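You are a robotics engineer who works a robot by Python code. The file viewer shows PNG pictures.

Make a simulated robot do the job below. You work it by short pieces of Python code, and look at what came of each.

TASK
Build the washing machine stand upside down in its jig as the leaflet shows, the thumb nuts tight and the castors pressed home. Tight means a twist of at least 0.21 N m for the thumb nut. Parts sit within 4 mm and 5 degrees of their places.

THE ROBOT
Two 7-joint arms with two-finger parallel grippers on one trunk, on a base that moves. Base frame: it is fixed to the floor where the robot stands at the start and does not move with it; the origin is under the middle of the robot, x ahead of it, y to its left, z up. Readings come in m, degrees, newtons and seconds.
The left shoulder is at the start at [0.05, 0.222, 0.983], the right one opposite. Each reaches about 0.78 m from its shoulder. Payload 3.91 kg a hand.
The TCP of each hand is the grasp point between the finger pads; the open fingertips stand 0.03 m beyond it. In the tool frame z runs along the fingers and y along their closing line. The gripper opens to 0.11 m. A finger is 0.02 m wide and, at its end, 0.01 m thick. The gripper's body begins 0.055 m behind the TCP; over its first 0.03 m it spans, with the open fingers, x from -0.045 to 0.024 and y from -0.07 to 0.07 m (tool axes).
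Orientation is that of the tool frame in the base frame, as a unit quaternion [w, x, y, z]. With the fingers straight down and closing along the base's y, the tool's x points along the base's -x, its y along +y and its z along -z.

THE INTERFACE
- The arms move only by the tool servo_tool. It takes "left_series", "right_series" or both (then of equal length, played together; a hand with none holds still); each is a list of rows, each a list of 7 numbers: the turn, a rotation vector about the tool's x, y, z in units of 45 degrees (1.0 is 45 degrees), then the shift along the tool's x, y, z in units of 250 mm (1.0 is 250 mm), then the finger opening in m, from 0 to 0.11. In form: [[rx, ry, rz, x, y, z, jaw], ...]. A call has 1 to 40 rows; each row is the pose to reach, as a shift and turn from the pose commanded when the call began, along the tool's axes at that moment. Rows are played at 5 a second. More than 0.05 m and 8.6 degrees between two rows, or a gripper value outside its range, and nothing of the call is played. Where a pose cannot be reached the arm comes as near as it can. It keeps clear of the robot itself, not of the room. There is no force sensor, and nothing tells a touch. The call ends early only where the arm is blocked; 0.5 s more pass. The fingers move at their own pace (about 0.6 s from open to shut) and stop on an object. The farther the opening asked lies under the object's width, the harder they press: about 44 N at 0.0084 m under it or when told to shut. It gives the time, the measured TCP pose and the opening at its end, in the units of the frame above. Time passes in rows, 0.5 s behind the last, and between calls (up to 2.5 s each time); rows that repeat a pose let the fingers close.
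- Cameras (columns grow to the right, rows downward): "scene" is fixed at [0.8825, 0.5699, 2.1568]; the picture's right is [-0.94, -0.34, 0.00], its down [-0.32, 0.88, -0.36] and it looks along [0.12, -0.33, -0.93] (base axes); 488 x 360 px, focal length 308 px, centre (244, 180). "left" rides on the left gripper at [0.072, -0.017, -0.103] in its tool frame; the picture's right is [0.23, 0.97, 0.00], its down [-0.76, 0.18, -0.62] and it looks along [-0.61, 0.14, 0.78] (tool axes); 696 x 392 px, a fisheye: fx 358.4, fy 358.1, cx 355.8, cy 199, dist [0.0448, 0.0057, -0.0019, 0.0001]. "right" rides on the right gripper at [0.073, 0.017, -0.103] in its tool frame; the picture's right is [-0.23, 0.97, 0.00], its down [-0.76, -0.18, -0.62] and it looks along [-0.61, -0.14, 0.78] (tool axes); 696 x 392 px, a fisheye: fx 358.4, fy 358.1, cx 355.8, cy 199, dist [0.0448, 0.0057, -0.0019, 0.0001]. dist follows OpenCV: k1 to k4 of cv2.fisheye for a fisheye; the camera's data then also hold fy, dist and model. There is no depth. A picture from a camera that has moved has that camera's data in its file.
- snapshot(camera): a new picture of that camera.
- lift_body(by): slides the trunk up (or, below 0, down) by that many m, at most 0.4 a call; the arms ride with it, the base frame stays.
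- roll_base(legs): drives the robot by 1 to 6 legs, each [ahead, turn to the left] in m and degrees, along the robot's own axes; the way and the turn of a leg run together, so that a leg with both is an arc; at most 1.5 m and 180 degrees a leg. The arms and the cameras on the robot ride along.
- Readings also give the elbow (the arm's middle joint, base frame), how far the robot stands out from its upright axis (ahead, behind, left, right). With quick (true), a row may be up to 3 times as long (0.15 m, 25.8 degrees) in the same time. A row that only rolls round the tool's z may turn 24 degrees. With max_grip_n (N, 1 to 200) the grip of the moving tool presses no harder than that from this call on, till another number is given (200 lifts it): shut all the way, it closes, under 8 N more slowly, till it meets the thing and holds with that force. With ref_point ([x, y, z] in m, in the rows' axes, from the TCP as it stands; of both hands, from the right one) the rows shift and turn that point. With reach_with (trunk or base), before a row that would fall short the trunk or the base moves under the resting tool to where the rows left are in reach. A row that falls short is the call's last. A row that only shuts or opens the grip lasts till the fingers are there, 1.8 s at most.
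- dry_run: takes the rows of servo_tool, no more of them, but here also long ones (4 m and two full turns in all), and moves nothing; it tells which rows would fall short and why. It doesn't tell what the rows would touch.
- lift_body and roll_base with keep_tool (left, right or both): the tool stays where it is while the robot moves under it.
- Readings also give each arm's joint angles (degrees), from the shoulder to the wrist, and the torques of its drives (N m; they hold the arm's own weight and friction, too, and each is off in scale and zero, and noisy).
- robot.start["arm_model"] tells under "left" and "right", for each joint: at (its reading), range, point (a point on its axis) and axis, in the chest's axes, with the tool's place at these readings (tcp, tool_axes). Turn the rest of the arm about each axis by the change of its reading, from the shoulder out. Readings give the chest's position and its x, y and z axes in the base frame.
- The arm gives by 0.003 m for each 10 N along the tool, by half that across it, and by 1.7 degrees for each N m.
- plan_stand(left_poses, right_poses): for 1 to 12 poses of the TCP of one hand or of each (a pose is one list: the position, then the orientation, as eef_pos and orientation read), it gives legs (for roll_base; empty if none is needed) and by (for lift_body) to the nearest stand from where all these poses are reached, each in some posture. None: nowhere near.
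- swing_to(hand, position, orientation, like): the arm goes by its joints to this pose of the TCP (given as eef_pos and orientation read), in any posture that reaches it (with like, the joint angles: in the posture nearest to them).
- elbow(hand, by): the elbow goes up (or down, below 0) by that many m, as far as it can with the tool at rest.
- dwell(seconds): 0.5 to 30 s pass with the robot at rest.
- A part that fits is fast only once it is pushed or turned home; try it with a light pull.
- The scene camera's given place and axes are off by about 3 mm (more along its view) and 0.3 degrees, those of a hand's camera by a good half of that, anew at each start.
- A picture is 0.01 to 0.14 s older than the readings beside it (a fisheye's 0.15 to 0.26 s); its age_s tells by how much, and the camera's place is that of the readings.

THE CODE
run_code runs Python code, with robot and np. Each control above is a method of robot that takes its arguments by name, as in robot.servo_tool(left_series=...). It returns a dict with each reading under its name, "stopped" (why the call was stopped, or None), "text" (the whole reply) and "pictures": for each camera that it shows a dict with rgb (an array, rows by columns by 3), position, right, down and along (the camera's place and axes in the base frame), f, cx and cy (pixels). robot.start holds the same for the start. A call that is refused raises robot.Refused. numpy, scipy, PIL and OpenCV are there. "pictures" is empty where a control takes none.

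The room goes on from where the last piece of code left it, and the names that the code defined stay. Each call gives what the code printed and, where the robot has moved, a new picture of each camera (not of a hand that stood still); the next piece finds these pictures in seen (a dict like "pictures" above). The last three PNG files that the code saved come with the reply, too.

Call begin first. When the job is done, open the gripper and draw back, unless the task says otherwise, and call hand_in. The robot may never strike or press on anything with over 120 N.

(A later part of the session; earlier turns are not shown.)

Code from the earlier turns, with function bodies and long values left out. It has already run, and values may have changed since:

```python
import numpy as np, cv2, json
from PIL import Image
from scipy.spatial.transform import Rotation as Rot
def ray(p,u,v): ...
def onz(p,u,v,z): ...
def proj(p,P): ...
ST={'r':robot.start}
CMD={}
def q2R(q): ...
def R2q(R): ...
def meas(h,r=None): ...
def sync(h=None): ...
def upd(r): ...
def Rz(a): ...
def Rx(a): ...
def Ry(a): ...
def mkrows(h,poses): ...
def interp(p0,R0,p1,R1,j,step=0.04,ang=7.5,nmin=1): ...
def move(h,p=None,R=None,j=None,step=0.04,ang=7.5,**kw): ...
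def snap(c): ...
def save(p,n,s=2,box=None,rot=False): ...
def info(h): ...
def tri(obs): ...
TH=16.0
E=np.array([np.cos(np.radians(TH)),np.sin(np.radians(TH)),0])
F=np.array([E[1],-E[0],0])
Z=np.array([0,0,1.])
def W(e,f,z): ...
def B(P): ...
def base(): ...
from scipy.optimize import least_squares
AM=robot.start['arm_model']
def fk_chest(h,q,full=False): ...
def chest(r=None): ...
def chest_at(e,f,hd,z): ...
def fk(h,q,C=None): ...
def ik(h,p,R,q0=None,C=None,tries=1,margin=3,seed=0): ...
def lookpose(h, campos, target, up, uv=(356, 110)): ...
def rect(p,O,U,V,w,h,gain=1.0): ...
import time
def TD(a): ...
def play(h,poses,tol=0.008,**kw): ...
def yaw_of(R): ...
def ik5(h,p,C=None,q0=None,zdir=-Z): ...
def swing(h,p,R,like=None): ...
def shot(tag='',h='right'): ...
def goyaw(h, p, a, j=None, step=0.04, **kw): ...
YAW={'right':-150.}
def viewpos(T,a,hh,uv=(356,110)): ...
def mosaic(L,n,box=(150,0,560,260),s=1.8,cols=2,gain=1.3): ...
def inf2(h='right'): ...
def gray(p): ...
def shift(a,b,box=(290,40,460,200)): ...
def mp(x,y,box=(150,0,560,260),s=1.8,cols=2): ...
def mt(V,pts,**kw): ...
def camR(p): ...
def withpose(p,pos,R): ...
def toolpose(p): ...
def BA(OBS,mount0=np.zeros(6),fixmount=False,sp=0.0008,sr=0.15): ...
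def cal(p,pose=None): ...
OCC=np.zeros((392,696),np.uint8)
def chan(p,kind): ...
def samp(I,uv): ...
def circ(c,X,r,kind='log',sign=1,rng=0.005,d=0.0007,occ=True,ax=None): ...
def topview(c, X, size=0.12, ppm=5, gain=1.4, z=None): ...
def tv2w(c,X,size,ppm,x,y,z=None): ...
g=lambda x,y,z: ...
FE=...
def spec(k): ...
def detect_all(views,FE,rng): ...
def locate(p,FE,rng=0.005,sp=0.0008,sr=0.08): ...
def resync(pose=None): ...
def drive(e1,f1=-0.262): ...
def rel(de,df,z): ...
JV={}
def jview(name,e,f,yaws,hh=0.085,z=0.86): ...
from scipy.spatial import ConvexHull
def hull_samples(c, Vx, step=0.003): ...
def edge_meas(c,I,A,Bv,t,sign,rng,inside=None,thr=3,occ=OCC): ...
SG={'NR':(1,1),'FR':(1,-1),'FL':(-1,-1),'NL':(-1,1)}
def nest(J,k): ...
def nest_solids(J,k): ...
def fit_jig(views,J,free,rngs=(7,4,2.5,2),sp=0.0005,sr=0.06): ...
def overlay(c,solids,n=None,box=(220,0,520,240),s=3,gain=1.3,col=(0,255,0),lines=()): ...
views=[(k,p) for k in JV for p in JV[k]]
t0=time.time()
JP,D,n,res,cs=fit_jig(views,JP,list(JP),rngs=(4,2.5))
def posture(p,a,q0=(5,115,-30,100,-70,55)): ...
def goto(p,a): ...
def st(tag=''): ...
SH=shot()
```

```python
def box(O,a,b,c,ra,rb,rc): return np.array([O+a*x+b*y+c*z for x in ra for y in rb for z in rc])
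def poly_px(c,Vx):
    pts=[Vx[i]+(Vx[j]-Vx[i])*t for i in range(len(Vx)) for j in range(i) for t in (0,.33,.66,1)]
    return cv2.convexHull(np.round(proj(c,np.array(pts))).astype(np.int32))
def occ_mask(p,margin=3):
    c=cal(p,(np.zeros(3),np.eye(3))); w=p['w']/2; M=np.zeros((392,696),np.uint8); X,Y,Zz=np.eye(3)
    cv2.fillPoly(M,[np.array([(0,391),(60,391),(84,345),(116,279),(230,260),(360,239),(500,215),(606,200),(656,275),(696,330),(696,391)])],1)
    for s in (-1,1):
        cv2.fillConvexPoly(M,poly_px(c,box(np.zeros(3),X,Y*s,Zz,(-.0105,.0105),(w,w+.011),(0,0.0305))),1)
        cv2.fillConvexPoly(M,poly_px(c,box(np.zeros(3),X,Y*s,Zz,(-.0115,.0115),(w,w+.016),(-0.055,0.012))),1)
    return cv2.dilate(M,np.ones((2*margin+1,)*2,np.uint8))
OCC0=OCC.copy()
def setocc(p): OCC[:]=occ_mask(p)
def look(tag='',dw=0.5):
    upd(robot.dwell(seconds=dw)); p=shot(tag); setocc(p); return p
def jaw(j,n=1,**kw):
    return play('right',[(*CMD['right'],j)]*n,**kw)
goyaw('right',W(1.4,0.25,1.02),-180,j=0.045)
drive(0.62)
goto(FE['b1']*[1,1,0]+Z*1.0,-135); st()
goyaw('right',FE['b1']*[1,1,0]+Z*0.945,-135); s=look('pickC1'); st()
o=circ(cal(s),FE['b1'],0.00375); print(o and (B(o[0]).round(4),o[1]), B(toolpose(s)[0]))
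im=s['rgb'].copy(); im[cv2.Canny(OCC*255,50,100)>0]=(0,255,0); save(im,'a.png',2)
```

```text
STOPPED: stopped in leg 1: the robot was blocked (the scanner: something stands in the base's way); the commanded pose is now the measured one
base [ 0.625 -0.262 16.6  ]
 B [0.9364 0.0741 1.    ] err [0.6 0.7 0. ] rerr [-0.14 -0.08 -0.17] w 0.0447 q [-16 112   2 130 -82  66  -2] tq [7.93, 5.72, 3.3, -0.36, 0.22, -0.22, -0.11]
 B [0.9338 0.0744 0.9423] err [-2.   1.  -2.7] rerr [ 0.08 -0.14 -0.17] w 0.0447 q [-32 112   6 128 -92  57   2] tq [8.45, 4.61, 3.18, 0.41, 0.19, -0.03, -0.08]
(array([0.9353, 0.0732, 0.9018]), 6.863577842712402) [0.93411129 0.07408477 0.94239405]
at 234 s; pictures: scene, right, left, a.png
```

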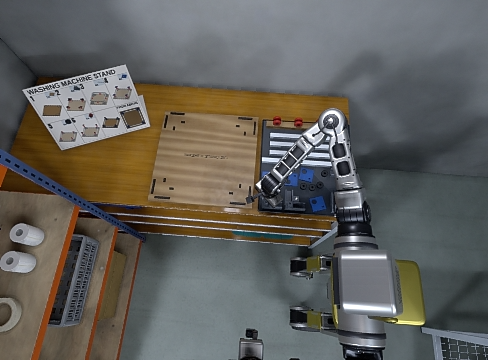

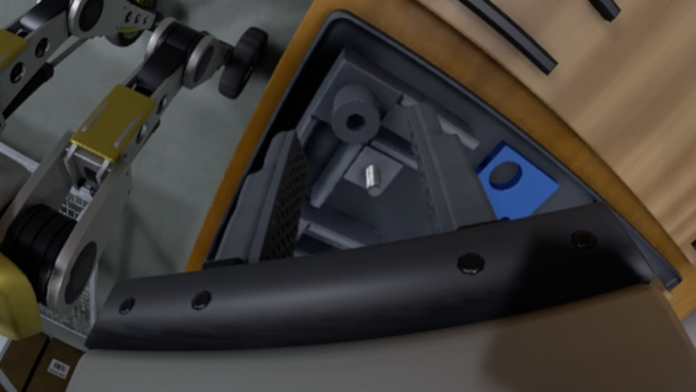

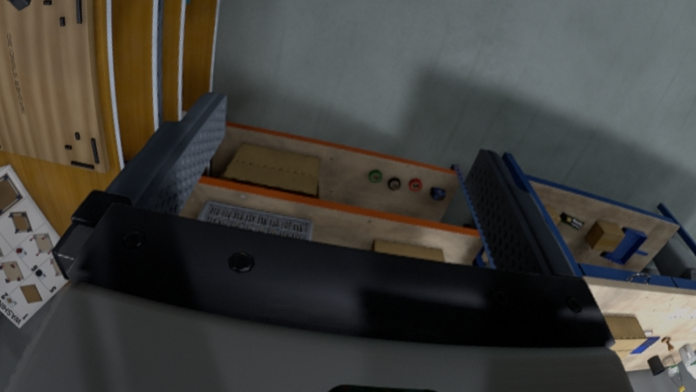

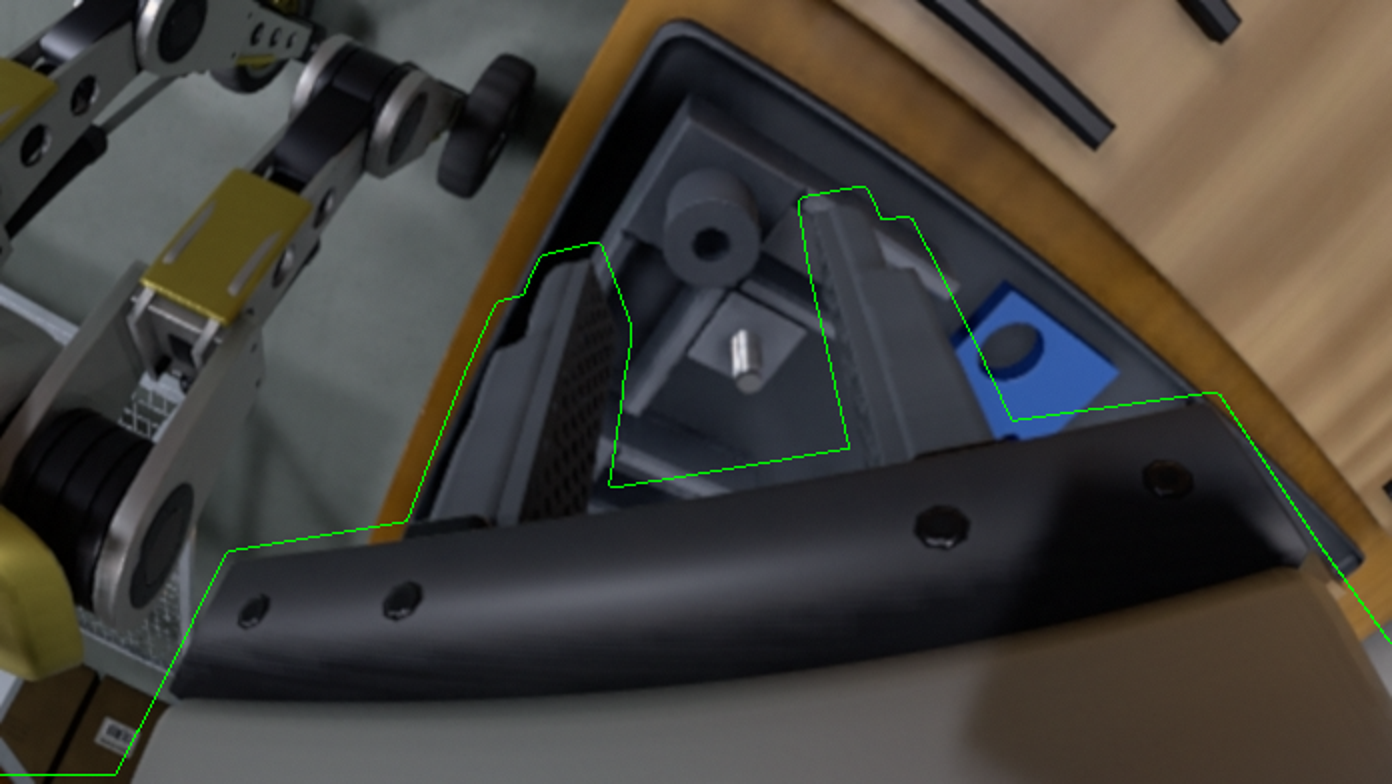

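```python
def xyz(P,z): return np.array([P[0],P[1],z])
resync(toolpose(s))
goyaw('right',xyz(o[0],0.9145),-135,step=0.01); s1=look(); st()
jaw(0.0); s2=look(); st()
G=dict(tool=toolpose(s2))
goyaw('right',xyz(o[0],0.96),-135,step=0.015); st()
goyaw('right',xyz(o[0],1.02),-135); s3=look(); st()
mosaic([s1,s2,s3],'a.png',box=(200,0,520,260),s=1.8,cols=3,gain=1.6)
```

```text
B [0.9353 0.0718 0.917 ] err [ 0.1 -1.4  2.5] rerr [0.06 0.22 0.44] w 0.0447 q [-41 114   8 127 -96  52   4] tq [8.73, 3.93, 3.19, 0.92, 0.17, -0.07, -0.06]
 B [0.9355 0.0717 0.9171] err [ 0.2 -1.5  2.6] rerr [0.06 0.22 0.44] w 0.021 q [-40 114   8 127 -96  52   4] tq [8.5, 3.99, 3.09, 0.93, 0.26, -0.07, -0.07]
 B [0.9368 0.072  0.9642] err [ 1.6 -1.2  4.2] rerr [0.06 0.22 0.44] w 0.021 q [-26 112   5 129 -89  60   0] tq [7.64, 5.57, 3.96, -0.08, 0.2, -0.11, -0.08]
 B [0.9356 0.0707 1.0224] err [ 0.3 -2.5  2.4] rerr [0.06 0.22 0.44] w 0.021 q [-11 112   3 130 -79  69  -4] tq [6.54, 5.54, 3.7, -0.89, 0.07, -0.08, -0.02]
at 239 s; pictures: scene, right, a.png
```

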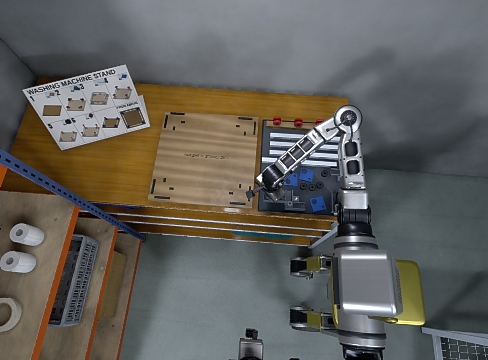

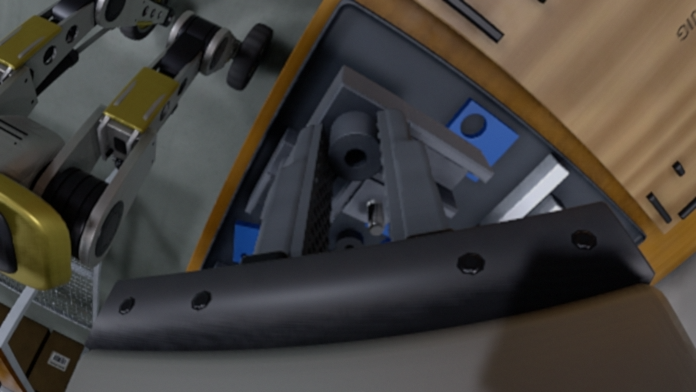

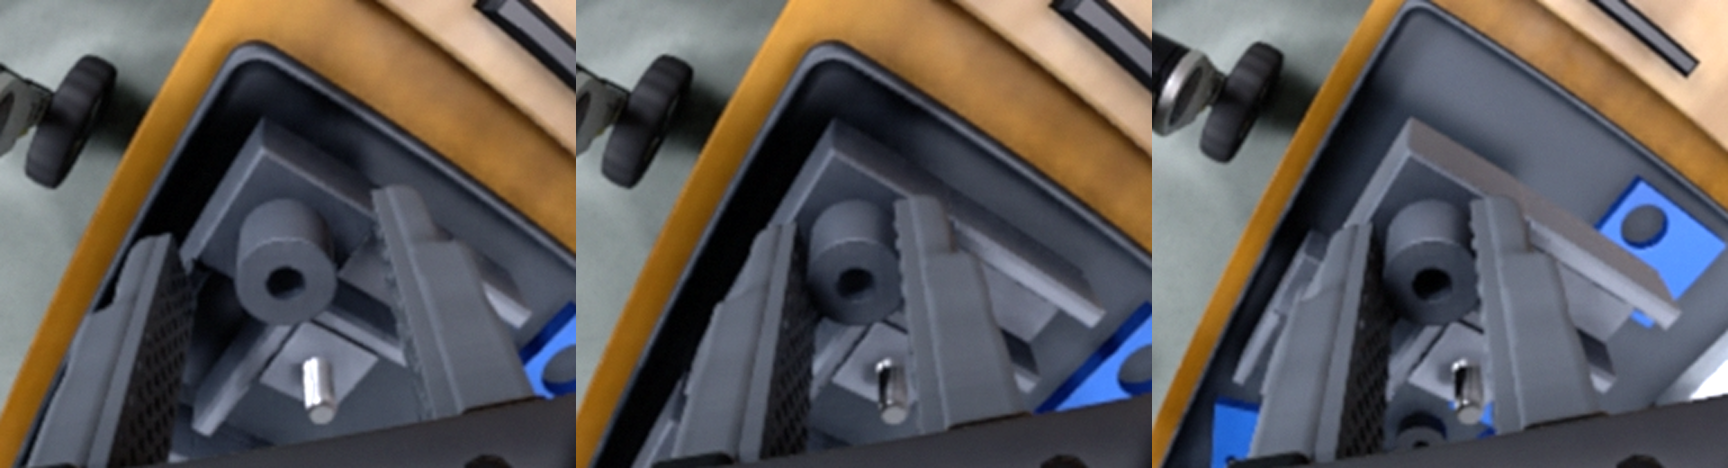

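```python
def drive(e1,f1=-0.268):
    assert meas('right')[0][2]>0.99
    for it in range(2):
        e,f,h=base(); d=e1-e
        if abs(d)<0.03: break
        want=TH-np.clip(np.degrees(np.arctan((f1-f)/d)),-1.5,1.5)
        legs=[]
        if abs(want-h)>0.5: legs.append([0,float(want-h)])
        legs.append([float(d),0])
        r=upd(robot.roll_base(legs=legs)); upd(robot.dwell(seconds=1)); sync('left'); resync(); print('base',np.round(base(),3))
        if r.get('stopped'): break
drive(1.1)
O,a,b=nest(JP,'NL'); 
def hd(v): return np.degrees(np.arctan2(v[1],v[0]))-TH
yw=hd(a+b); print(yw)
HZ=0.9171-0.8568   # TCP height above the part's underside
goto(O+Z*(HZ+0.07),yw); st()
goyaw('right',O+Z*(HZ+0.025),yw,step=0.015); s=look('placeC1'); st()
def corner_edges(O,a,b):
    w=0.0167
    return [(O-w*a-w*b,O+0.070*a-w*b),(O-w*a-w*b,O+0.070*b-w*a)]
def fit_lines(c,I,segf,x0,sign,rngs=(5,2.5),thr=4,prior=None,extra=None):
    x=np.array(x0,float)
    for rng in rngs:
        M=[]
        for si,(A,Bv,ins) in enumerate(segf(x)):
            n=max(2,int(np.linalg.norm(proj(c,A)-proj(c,Bv))/3))
            for t in np.linspace(0.06,0.94,n):
                o=edge_meas(c,I,A,Bv,t,sign,rng,ins,thr=thr)
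                if o: M.append((si,t,*o[0],*o[1]))
        M=np.array(M); si=M[:,0].astype(int)
        def f(x):
            S=np.array(segf(x)); X=S[si,0]+(S[si,1]-S[si,0])*M[:,1:2]
            r=((proj(c,X)-M[:,2:4])*M[:,4:6]).sum(1)/0.4
            if prior is not None: r=np.r_[r,(x-x0)/prior]
            if extra is not None: r=np.r_[r,extra(x)]
            return r
        s_=least_squares(f,x,loss='soft_l1'); x=s_.x
    return x,np.bincount(si,minlength=len(segf(x))),float(np.median(np.abs(s_.fun[:len(M)]))*0.4)
def held_corner(s,pose,HZ,a,b):
    c=cal(s,pose); O0=pose[0]+pose[1][:,2]*HZ
    o=circ(c,O0+Z*0.045,0.00375,occ=False,rng=0.004)
    def segf(x):
        R=Rz(x[2]); O=O0+W(x[0],x[1],0)/1000
        return [(A,Bv,O+0.03*R@(a+b)) for A,Bv in corner_edges(O,R@a,R@b)]
    x0=np.r_[B(o[0]-O0)[:2]*1000,0]
    x,n,res=fit_lines(c,chan(s,'red'),segf,x0,1,thr=2,prior=np.array([3,3,5.]))
    return O0+W(x[0],x[1],0)/1000,x[2],xyz(o[0],O0[2]),n,res,segf(x)
def jigpose(s,k,rngs=(6,3)):
    _,D,n,res,cs=fit_jig([(k,s)],JP,[],rngs=rngs,sp=0.0007); t,R=toolpose(s); d=D[0]
    return (t+d[:3]/1000,Rot.from_rotvec(d[3:],degrees=True).as_matrix()@R),d,n,res
def segpts(S): return [A+(Bv-A)*t for A,Bv,*_ in S for t in np.linspace(0,1,25)]
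pose=toolpose(s); Oc,th,Ob,n,res,S=held_corner(s,pose,HZ,a,b); print((B(Oc-O)*1000).round(1),th,(B(Ob-O)*1000).round(1),n,res)
overlay(cal(s,pose),nest_solids(JP,'NL'),'a.png',box=(180,0,560,260),s=4,lines=segpts(S))
```

```text
base [ 1.095 -0.264 16.2  ]
-135.5199194327705
 B [1.4108 0.0894 1.006 ] err [ 0.2 -0.3 -0. ] rerr [0.11 0.44 0.03] w 0.021 q [ -8 109  -4 128 -82  69  -7] tq [6.65, 6.77, 4.23, 0.02, 0.01, -0.04, 0.0]
 B [1.411  0.0899 0.9621] err [0.4 0.2 1.1] rerr [-0.03  0.36  0.03] w 0.021 q [-20 107   0 127 -90  63  -4] tq [7.18, 6.26, 3.85, 0.09, 0.03, -0.17, 0.02]
[-0.2  0.7 24.9] 0.307702690224711 [-0.9  1.  24.9] [ 4 53] 0.24661214766629957
at 245 s; pictures: scene, right, left, a.png
```

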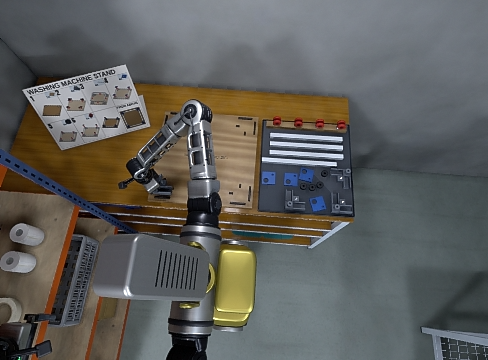

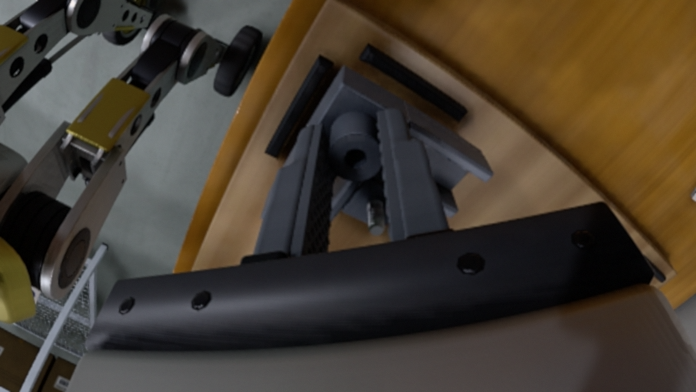

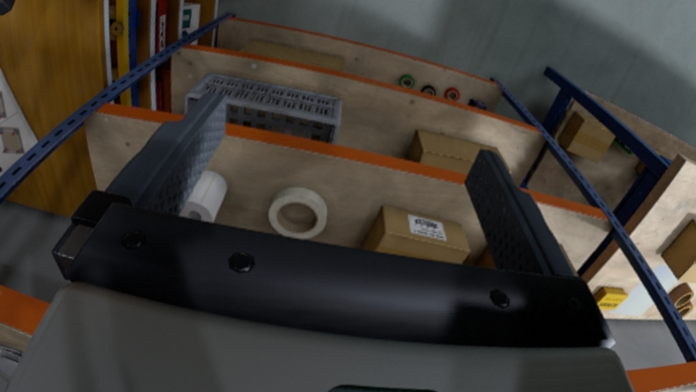

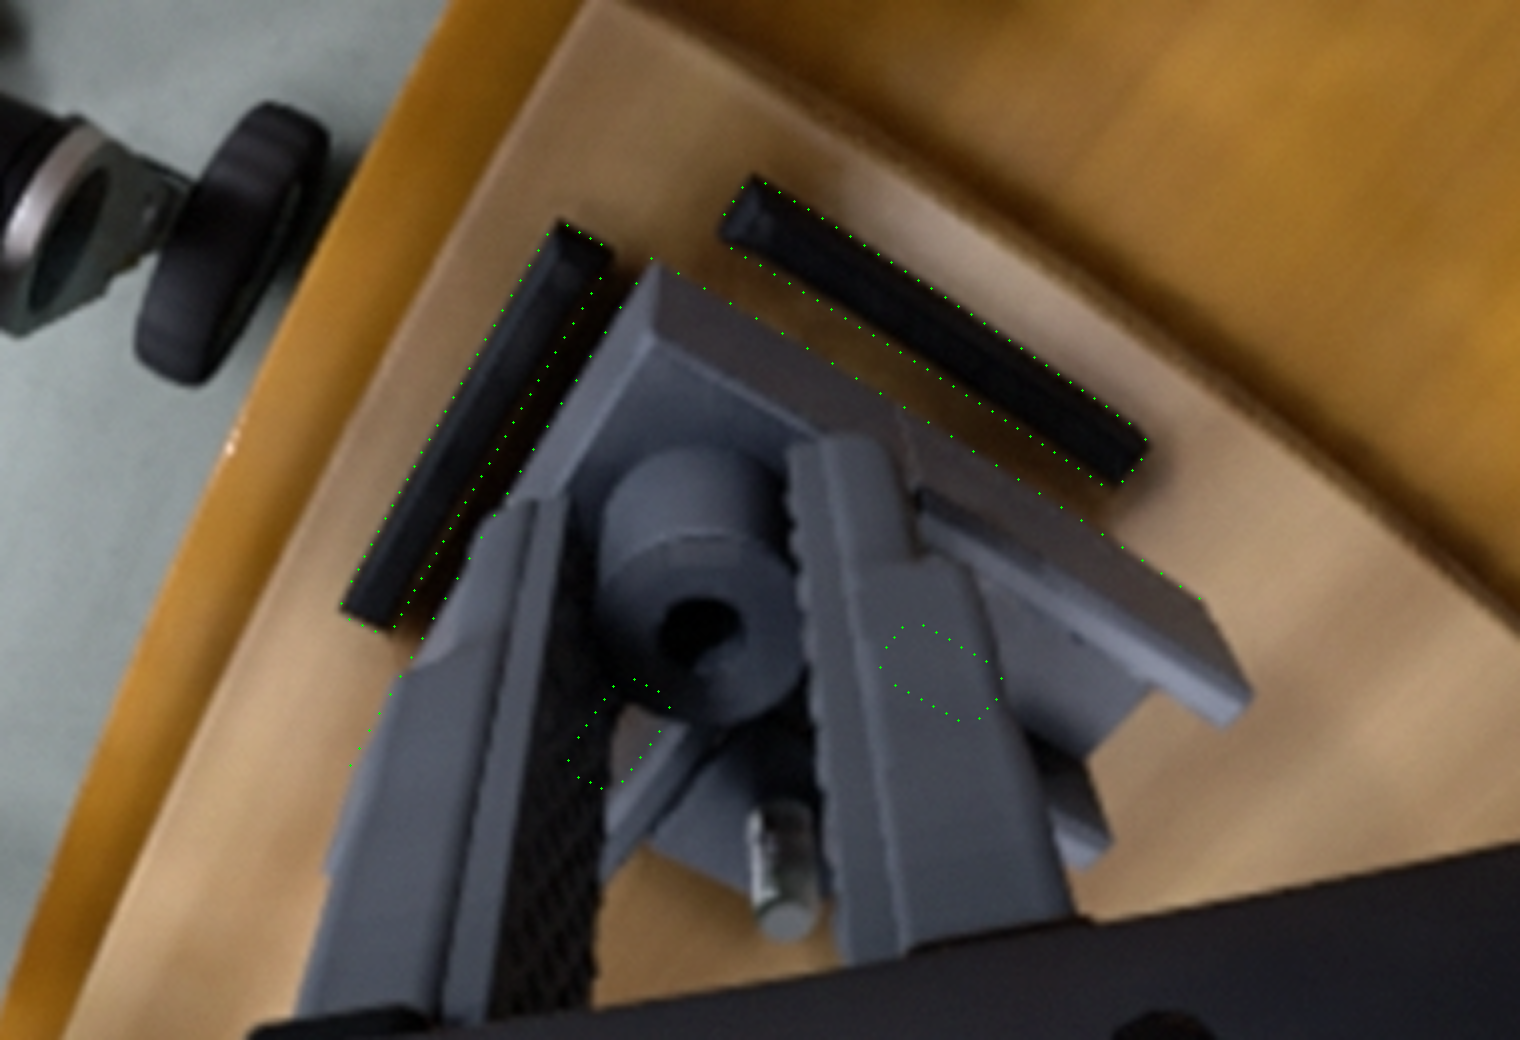

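```python
def nudge(d=(0,0,0),dyaw=0,step=0.004,j=None,**kw):
    return goyaw('right',CMD['right'][0]+np.array(d,float),YAW['right']+dyaw,step=step,j=j,**kw)
def corner_err(s,k,HZ):
    O,a,b=nest(JP,k); pose=toolpose(s); Oc,th,Ob,n,res,S=held_corner(s,pose,HZ,a,b)
    # nest from its outer outlines only
    def segf(x):
        O2=O+W(x[0],x[1],0)/1000; g=JP['g']+JP['t']; out=[]
        for u,v in ((a,b),(b,a)):
            c0=cal(s,pose)['position']; zz=0 if (c0-O2)@v<-g else JP['h']
            out.append((O2+u*JP['a0']-v*g+Z*zz,O2+u*JP['a1']-v*g+Z*zz,O2))
        return out
    x,n2,r2=fit_lines(cal(s,pose),s['rgb'][...,0].astype(np.float32),segf,[0,0],1,rngs=(4,2),prior=np.array([2.,2]))
    return 0.5*(Oc+Ob)-(O+W(x[0],x[1],0)/1000),th,(n,n2,x.round(2),(B(Oc-Ob)*1000).round(1)),S+segf(x)
d,th,dbg,S=corner_err(s,'NL',HZ); print((B(d)*1000).round(1),th,dbg)
nudge(-d*[1,1,0]-Z*0.012,-th); s=look(); d,th,dbg,S=corner_err(s,'NL',HZ); print((B(d)*1000).round(1),th,dbg); st()
nudge(-d*[1,1,0]); nudge(-Z*(d[2]-0.003),step=0.003); st()
nudge(-Z*0.003); st(); nudge(-Z*0.002); st()
s=look(); d,th,dbg,S=corner_err(s,'NL',HZ); print((B(d)*1000).round(1),th,dbg)
overlay(cal(s),[],'a.png',box=(180,0,560,260),s=4,lines=segpts(S))
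```

```text
[-0.8  0.8 24.9] 0.307702690224711 (array([ 4, 53]), array([35, 38]), array([0.28, 0.03]), array([ 0.8, -0.2,  0. ]))
[ 0.6 -0.9 14.2] 0.06170732044320949 (array([ 7, 40]), array([36, 40]), array([ 0.48, -0.01]), array([ 0.4, -0.4,  0. ]))
 B [1.4127 0.0885 0.9502] err [ 1.3 -0.4  1.2] rerr [ 0.    0.   -0.01] w 0.021 q [-26 108   3 126 -91  62  -3] tq [7.79, 5.1, 3.72, 0.2, 0.15, -0.06, -0.04]
 B [1.411  0.0893 0.937 ] err [ 0.1 -0.6 -0.8] rerr [0.14 0.08 0.08] w 0.021 q [-29 108   4 126 -93  59  -2] tq [7.48, 4.84, 2.57, 0.95, 0.14, 0.46, -0.07]
 B [1.411  0.0893 0.9368] err [ 0.1 -0.6  2. ] rerr [-0.11  0.03  0.08] w 0.021 q [-30 108   4 126 -93  59  -2] tq [6.38, 5.39, 2.69, 0.64, 0.29, -0.23, -0.02]
 B [1.411  0.0891 0.9368] err [ 0.2 -0.8  4. ] rerr [-0.11  0.03  0.08] w 0.021 q [-31 108   5 126 -93  59  -2] tq [4.31, 4.5, 2.17, 0.69, 0.21, -0.96, -0.06]
[-0.9 -0.3 -0.3] -1.7872299046444076 (array([3, 3]), array([38, 42]), array([ 0.04, -0.53]), array([-0. , -0.1,  0. ]))
at 250 s; pictures: scene, right, a.png
```

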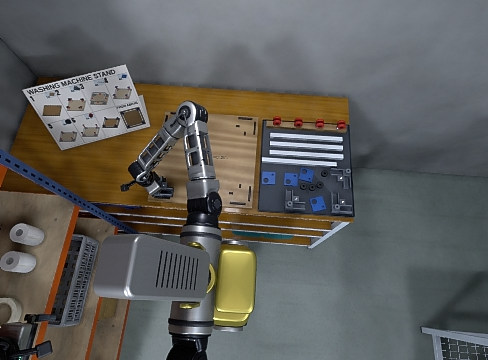

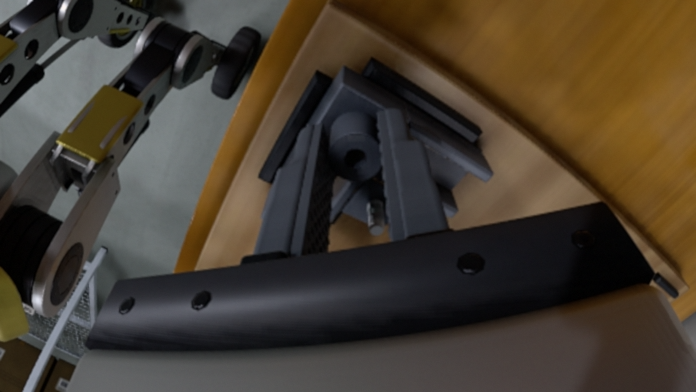

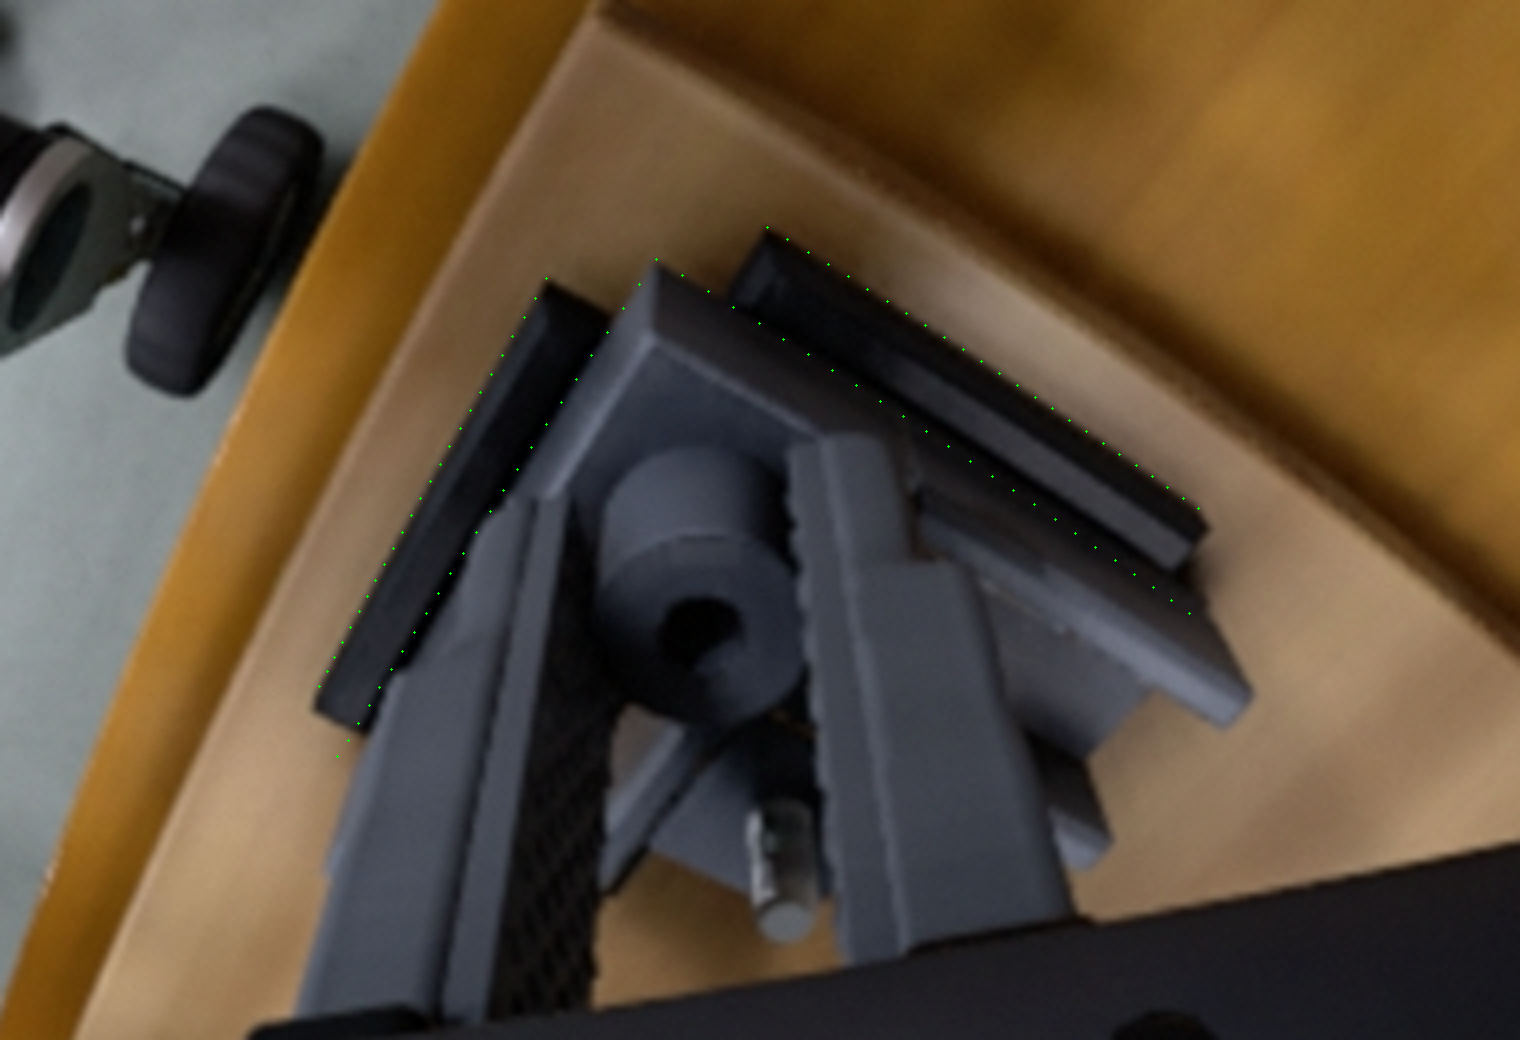

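```python
nudge(Z*0.003); jaw(0.045); st()
nudge(Z*0.03,step=0.01); nudge(Z*0.055,step=0.03); sA=look('NLdone')
overlay(cal(sA),nest_solids(JP,'NL'),'a.png',box=(220,0,520,240),s=3)
def pick_corner(key,yw,be):
    drive(be)
    X=FE[key]; goto(xyz(X,1.0),yw)
    goyaw('right',xyz(X,0.943),yw,step=0.015); s=look('pick'+key); st()
    o=circ(cal(s),X,0.00375); t=toolpose(s)[0]; print('boss',B(o[0]).round(4),o[1],(B(o[0]-X)*1000).round(1))
    assert np.linalg.norm(o[0]-X)<0.003
    nudge(xyz(o[0],0.9155)-t,step=0.008); s1=look(); st()
    jaw(0.0); s2=look(); st()
    assert 0.019<ST['r']['right_width']<0.023
    HZ=0.5*(toolpose(s2)[0][2]+toolpose(s1)[0][2])-0.8568
    nudge(Z*0.04,step=0.012); goyaw('right',xyz(CMD['right'][0],1.02),yw); s3=look(); st()
    mosaic([s1,s2,s3],'b.png',box=(200,0,520,260),s=1.8,cols=3,gain=1.6)
    return HZ
HZ=pick_corner('b2',-135,0.53); print(HZ)
```

```text
B [1.4123 0.0889 0.9364] err [ 1.5 -0.9  0.6] rerr [ 0.    0.   -0.07] w 0.0447 q [-30 108   4 125 -92  59  -2] tq [7.27, 5.44, 3.68, 0.21, 0.14, -0.08, -0.03]
base [ 0.534 -0.268 16.   ]
 B [0.8331 0.0738 0.9431] err [-2.5  0.1  0.1] rerr [ 0.    0.   -0.07] w 0.0447 q [-30 109   4 129 -94  59   1] tq [7.99, 4.6, 3.4, 0.74, 0.11, -0.02, -0.04]
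boss [0.8353 0.0738 0.9018] 7.822366237640381 [-0.3  0.1  0. ]
 B [0.8367 0.0723 0.9158] err [-1.  -1.1 -0.6] rerr [-0.14 -0.08 -0.23] w 0.0447 q [-40 111   8 127 -97  54   3] tq [8.68, 3.83, 3.16, 1.01, 0.14, -0.07, -0.07]
 B [0.8368 0.0723 0.9159] err [-0.9 -1.1 -0.5] rerr [-0.03 -0.11 -0.23] w 0.0209 q [-40 111   8 127 -97  54   3] tq [8.3, 4.23, 3.14, 1.05, 0.15, -0.02, -0.01]
 B [0.838  0.0741 1.021 ] err [0.4 0.7 1. ] rerr [ 0.    0.   -0.23] w 0.0209 q [ -9 110   1 130 -80  71  -5] tq [6.8, 5.66, 3.99, -0.61, 0.17, -0.11, -0.07]
0.059117947354132894
at 266 s; pictures: scene, right, left, a.png, b.png
```

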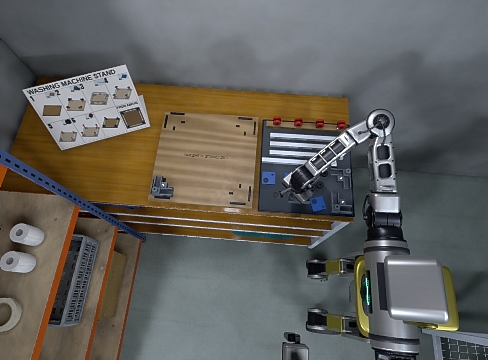

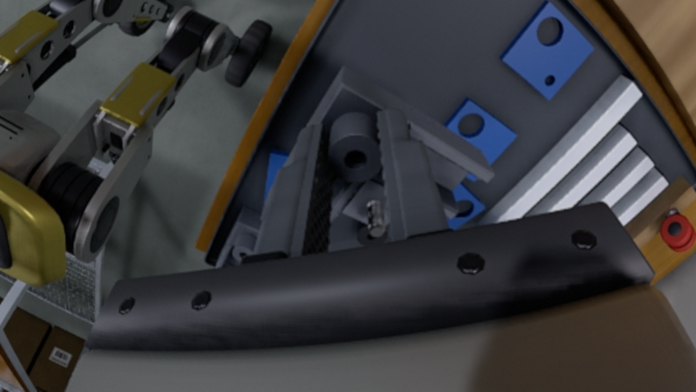

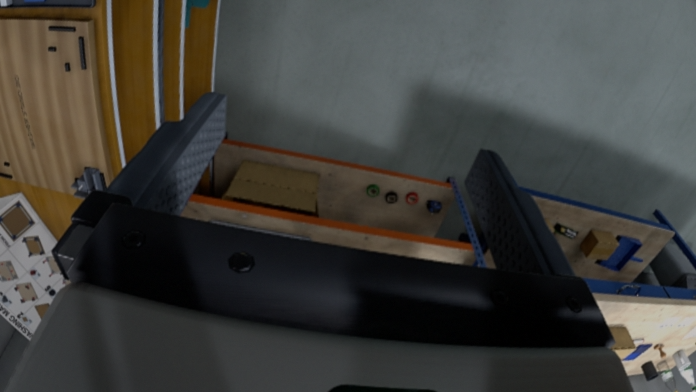

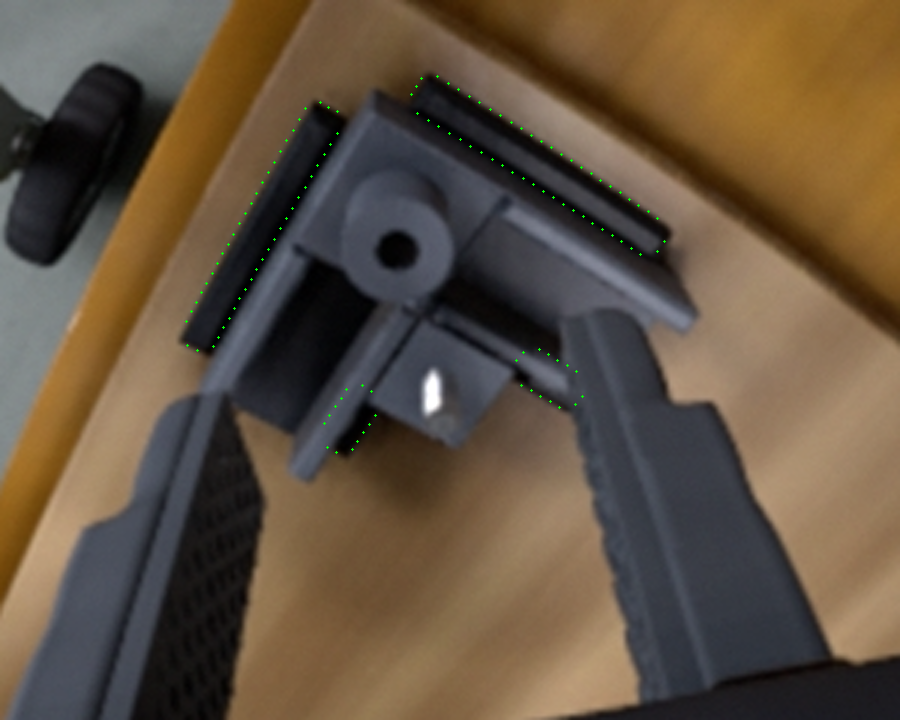

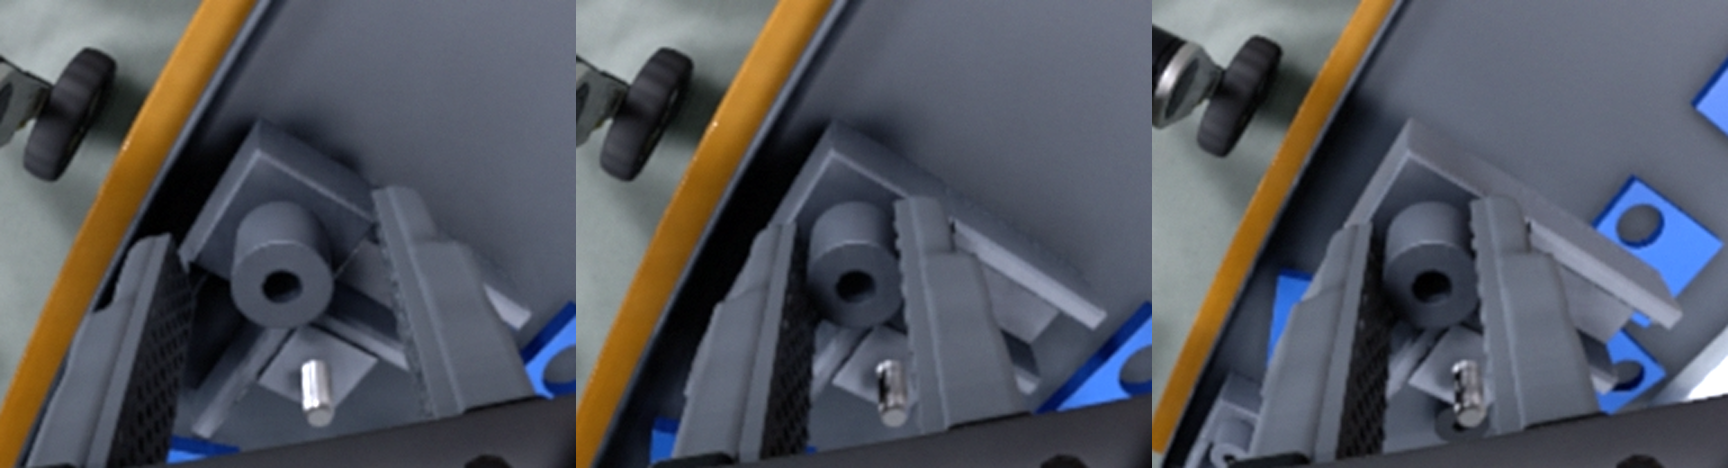

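```python
def hover_corner(k,HZ,be,via=None):
    drive(be)
    O,a,b=nest(JP,k); yw=hd(a+b); yw=yw-360 if yw>0 else yw
    if via is not None:
        goto(via,yw); goyaw('right',O+Z*(HZ+0.07),yw,step=0.025)
    else: goto(O+Z*(HZ+0.07),yw)
    goyaw('right',O+Z*(HZ+0.025),yw,step=0.015); s=look('place'+k); st()
    d,th,dbg,S=corner_err(s,k,HZ); print((B(d)*1000).round(1),th,dbg)
    assert np.linalg.norm(d[:2])<0.005 and abs(th)<3
    nudge(-d*[1,1,0]-Z*(d[2]-0.013),-th); s=look(); d,th,dbg,S=corner_err(s,k,HZ); print((B(d)*1000).round(1),th,dbg); st()
    overlay(cal(s),[],'a.png',box=(180,0,560,260),s=3,lines=segpts(S))
    return d,th
def seat_corner(k,HZ,d):
    assert np.linalg.norm(d[:2])<0.0025
    nudge(-d*[1,1,0]*0.8); nudge(-Z*(d[2]-0.003),step=0.003); st()
    for i in range(4):
        z0=meas('right')[0][2]; nudge(-Z*0.002); st()
        if meas('right')[0][2]>z0-0.0006: break
    s=look(); h=toolpose(s)[0][2]-HZ-JP['z']; print('height of underside mm',h*1000)
    assert abs(h)<0.002
    nudge(Z*0.002); jaw(0.045)
    nudge(Z*0.03,step=0.01); nudge(Z*0.055,step=0.03); sA=look(k+'done')
    overlay(cal(sA),nest_solids(JP,k),'c.png',box=(220,0,520,240),s=3)
d,th=hover_corner('FL',HZ,1.2,via=W(1.36,0.40,1.03))
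```

```text
base [ 1.206 -0.262 15.5  ]
 B [1.4086 0.4699 0.9602] err [1.4 0.3 0.4] rerr [ 0.06 -0.1   0.23] w 0.0209 q [ -3 106 -49  56 -42  62  -9] tq [4.47, 12.02, 1.81, -4.11, 0.17, -0.08, -0.06]
[-1.  -0.6 25.2] 0.33350182416369 (array([21,  0]), array([34, 35]), array([ 0.87, -0.15]), array([-0. ,  0.9,  0. ]))
[-0.2 -1.9 12.1] 1.8169706540840955 (array([6, 0]), array([32, 35]), array([0.13, 0.2 ]), array([-0. , -1.2,  0. ]))
 B [1.4083 0.4693 0.9466] err [ 0.2 -0.9 -1. ] rerr [ 0.22 -0.14 -0.05] w 0.0209 q [ -4 104 -48  55 -43  61  -8] tq [4.68, 12.4, 2.33, -4.19, 0.17, -0.01, -0.03]
at 279 s; pictures: scene, right, left, a.png
```

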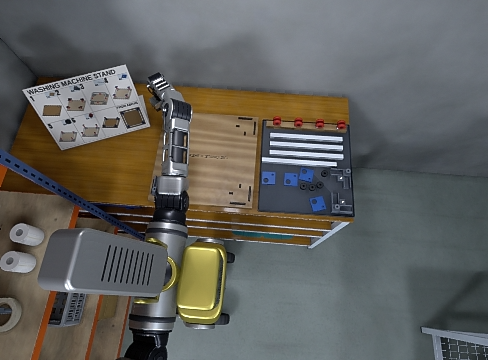

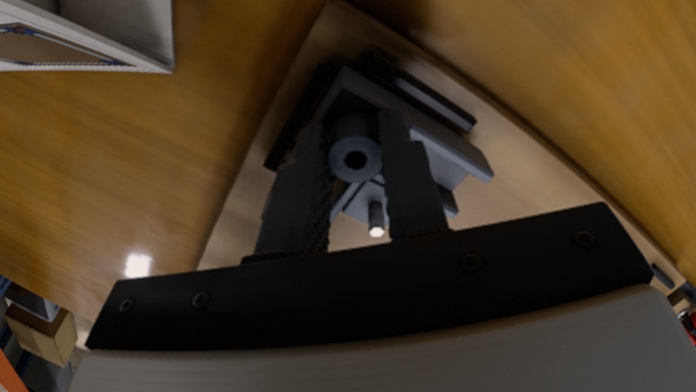

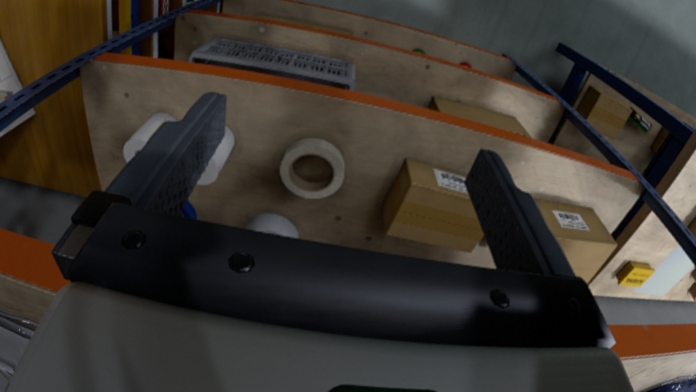

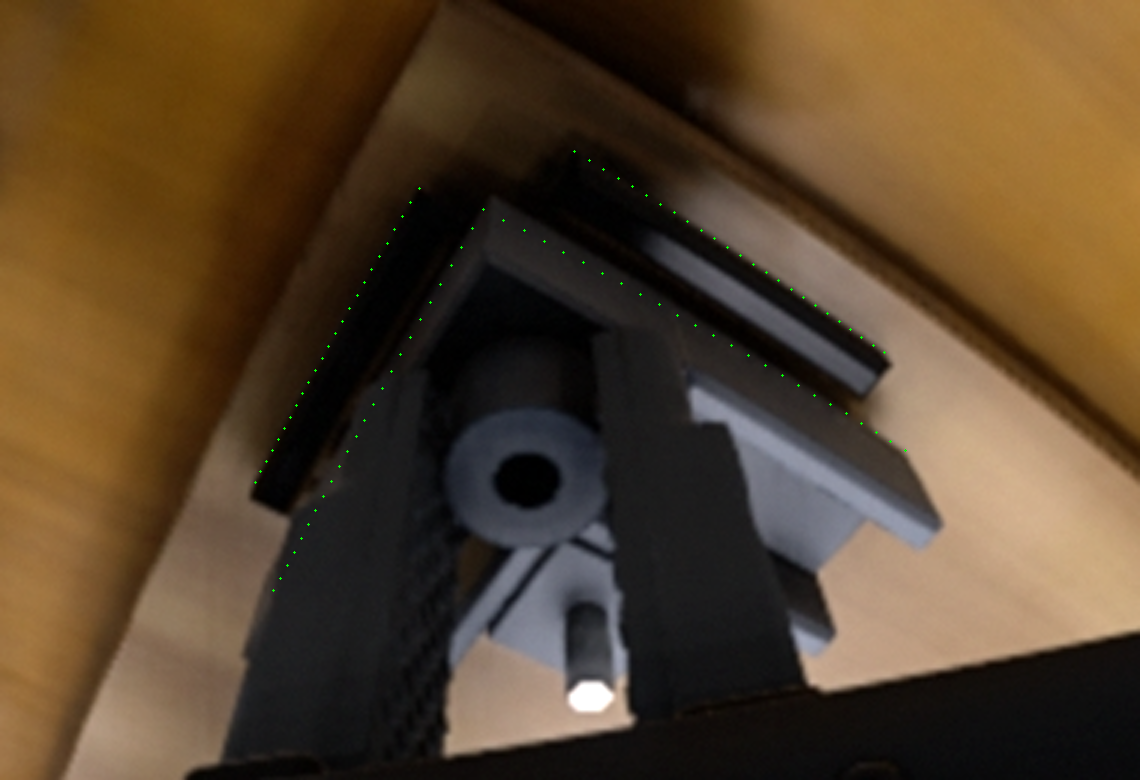

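```python
_ce=corner_err
def corner_err(s,k,HZ):
    d,th,dbg,S=_ce(s,k,HZ)
    if dbg[0].max()<20 or dbg[0].sum()<35:
        d=d-W(*dbg[3])/2000
        if dbg[0].max()<20: th=0.0
    return d,th,dbg,S
d=W(-0.2,-1.3,12.1)/1000
seat_corner('FL',HZ,d)
goyaw('right',rel(0.2,0.35,1.03),-180)
HZ=pick_corner('b3',-135,0.36); print(HZ)
```

```text
B [1.4085 0.4685 0.9393] err [ 0.3 -2.7  0.8] rerr [ 0.18 -0.29 -0.16] w 0.0209 q [ -5 103 -46  54 -44  61  -8] tq [4.45, 12.14, 2.92, -4.43, 0.38, -0.32, -0.09]
 B [1.4092 0.4696 0.9371] err [ 1.  -1.5  0.6] rerr [ 0.16 -0.04 -0.16] w 0.0209 q [ -5 103 -46  54 -44  61  -8] tq [4.34, 12.14, 2.49, -4.48, 0.29, -0.23, -0.02]
 B [1.4089 0.4709 0.9358] err [ 0.6 -0.3  1.3] rerr [ 0.16 -0.04 -0.16] w 0.0209 q [ -5 102 -46  54 -44  61  -8] tq [4.48, 12.0, 2.38, -4.23, 0.28, -0.21, -0.06]
 B [1.4088 0.471  0.9357] err [ 0.5 -0.2  3.2] rerr [ 0.1   0.06 -0.05] w 0.0209 q [ -5 102 -46  54 -45  61  -8] tq [3.06, 9.77, 2.14, -3.34, 0.17, -0.41, -0.01]
height of underside mm 0.41525243341644646
base [ 0.353 -0.27  15.8  ]
 B [0.6349 0.0762 0.9412] err [-0.5  2.  -1.8] rerr [-0.25 -0.05 -0.17] w 0.045 q [-17  99  -5 132 -99  68   0] tq [6.95, 6.05, 3.62, 1.45, 0.2, -0.08, -0.05]
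boss [0.6362 0.0745 0.9017] 8.115828514099121 [0.8 0.2 0. ]
 B [0.6359 0.0736 0.9176] err [-0.6  0.5  0.4] rerr [-0.25 -0.05 -0.17] w 0.045 q [ -34  102    6  130 -102   62    2] tq [6.35, 5.31, 3.38, 1.53, 0.17, -0.08, -0.06]
 B [0.6359 0.0736 0.9176] err [-0.6  0.5  0.4] rerr [-0.25 -0.05 -0.17] w 0.0208 q [ -34  102    6  130 -102   62    2] tq [6.45, 5.52, 3.28, 1.65, 0.13, -0.11, -0.02]
 B [0.6362 0.0748 1.0201] err [-0.3  1.6  0.1] rerr [-0.25 -0.05 -0.17] w 0.0208 q [  2 109 -11 134 -82  71  -4] tq [5.77, 6.3, 3.79, -0.58, 0.08, -0.05, -0.09]
0.060134470714695465
at 303 s; pictures: scene, right, left, c.png, b.png
```

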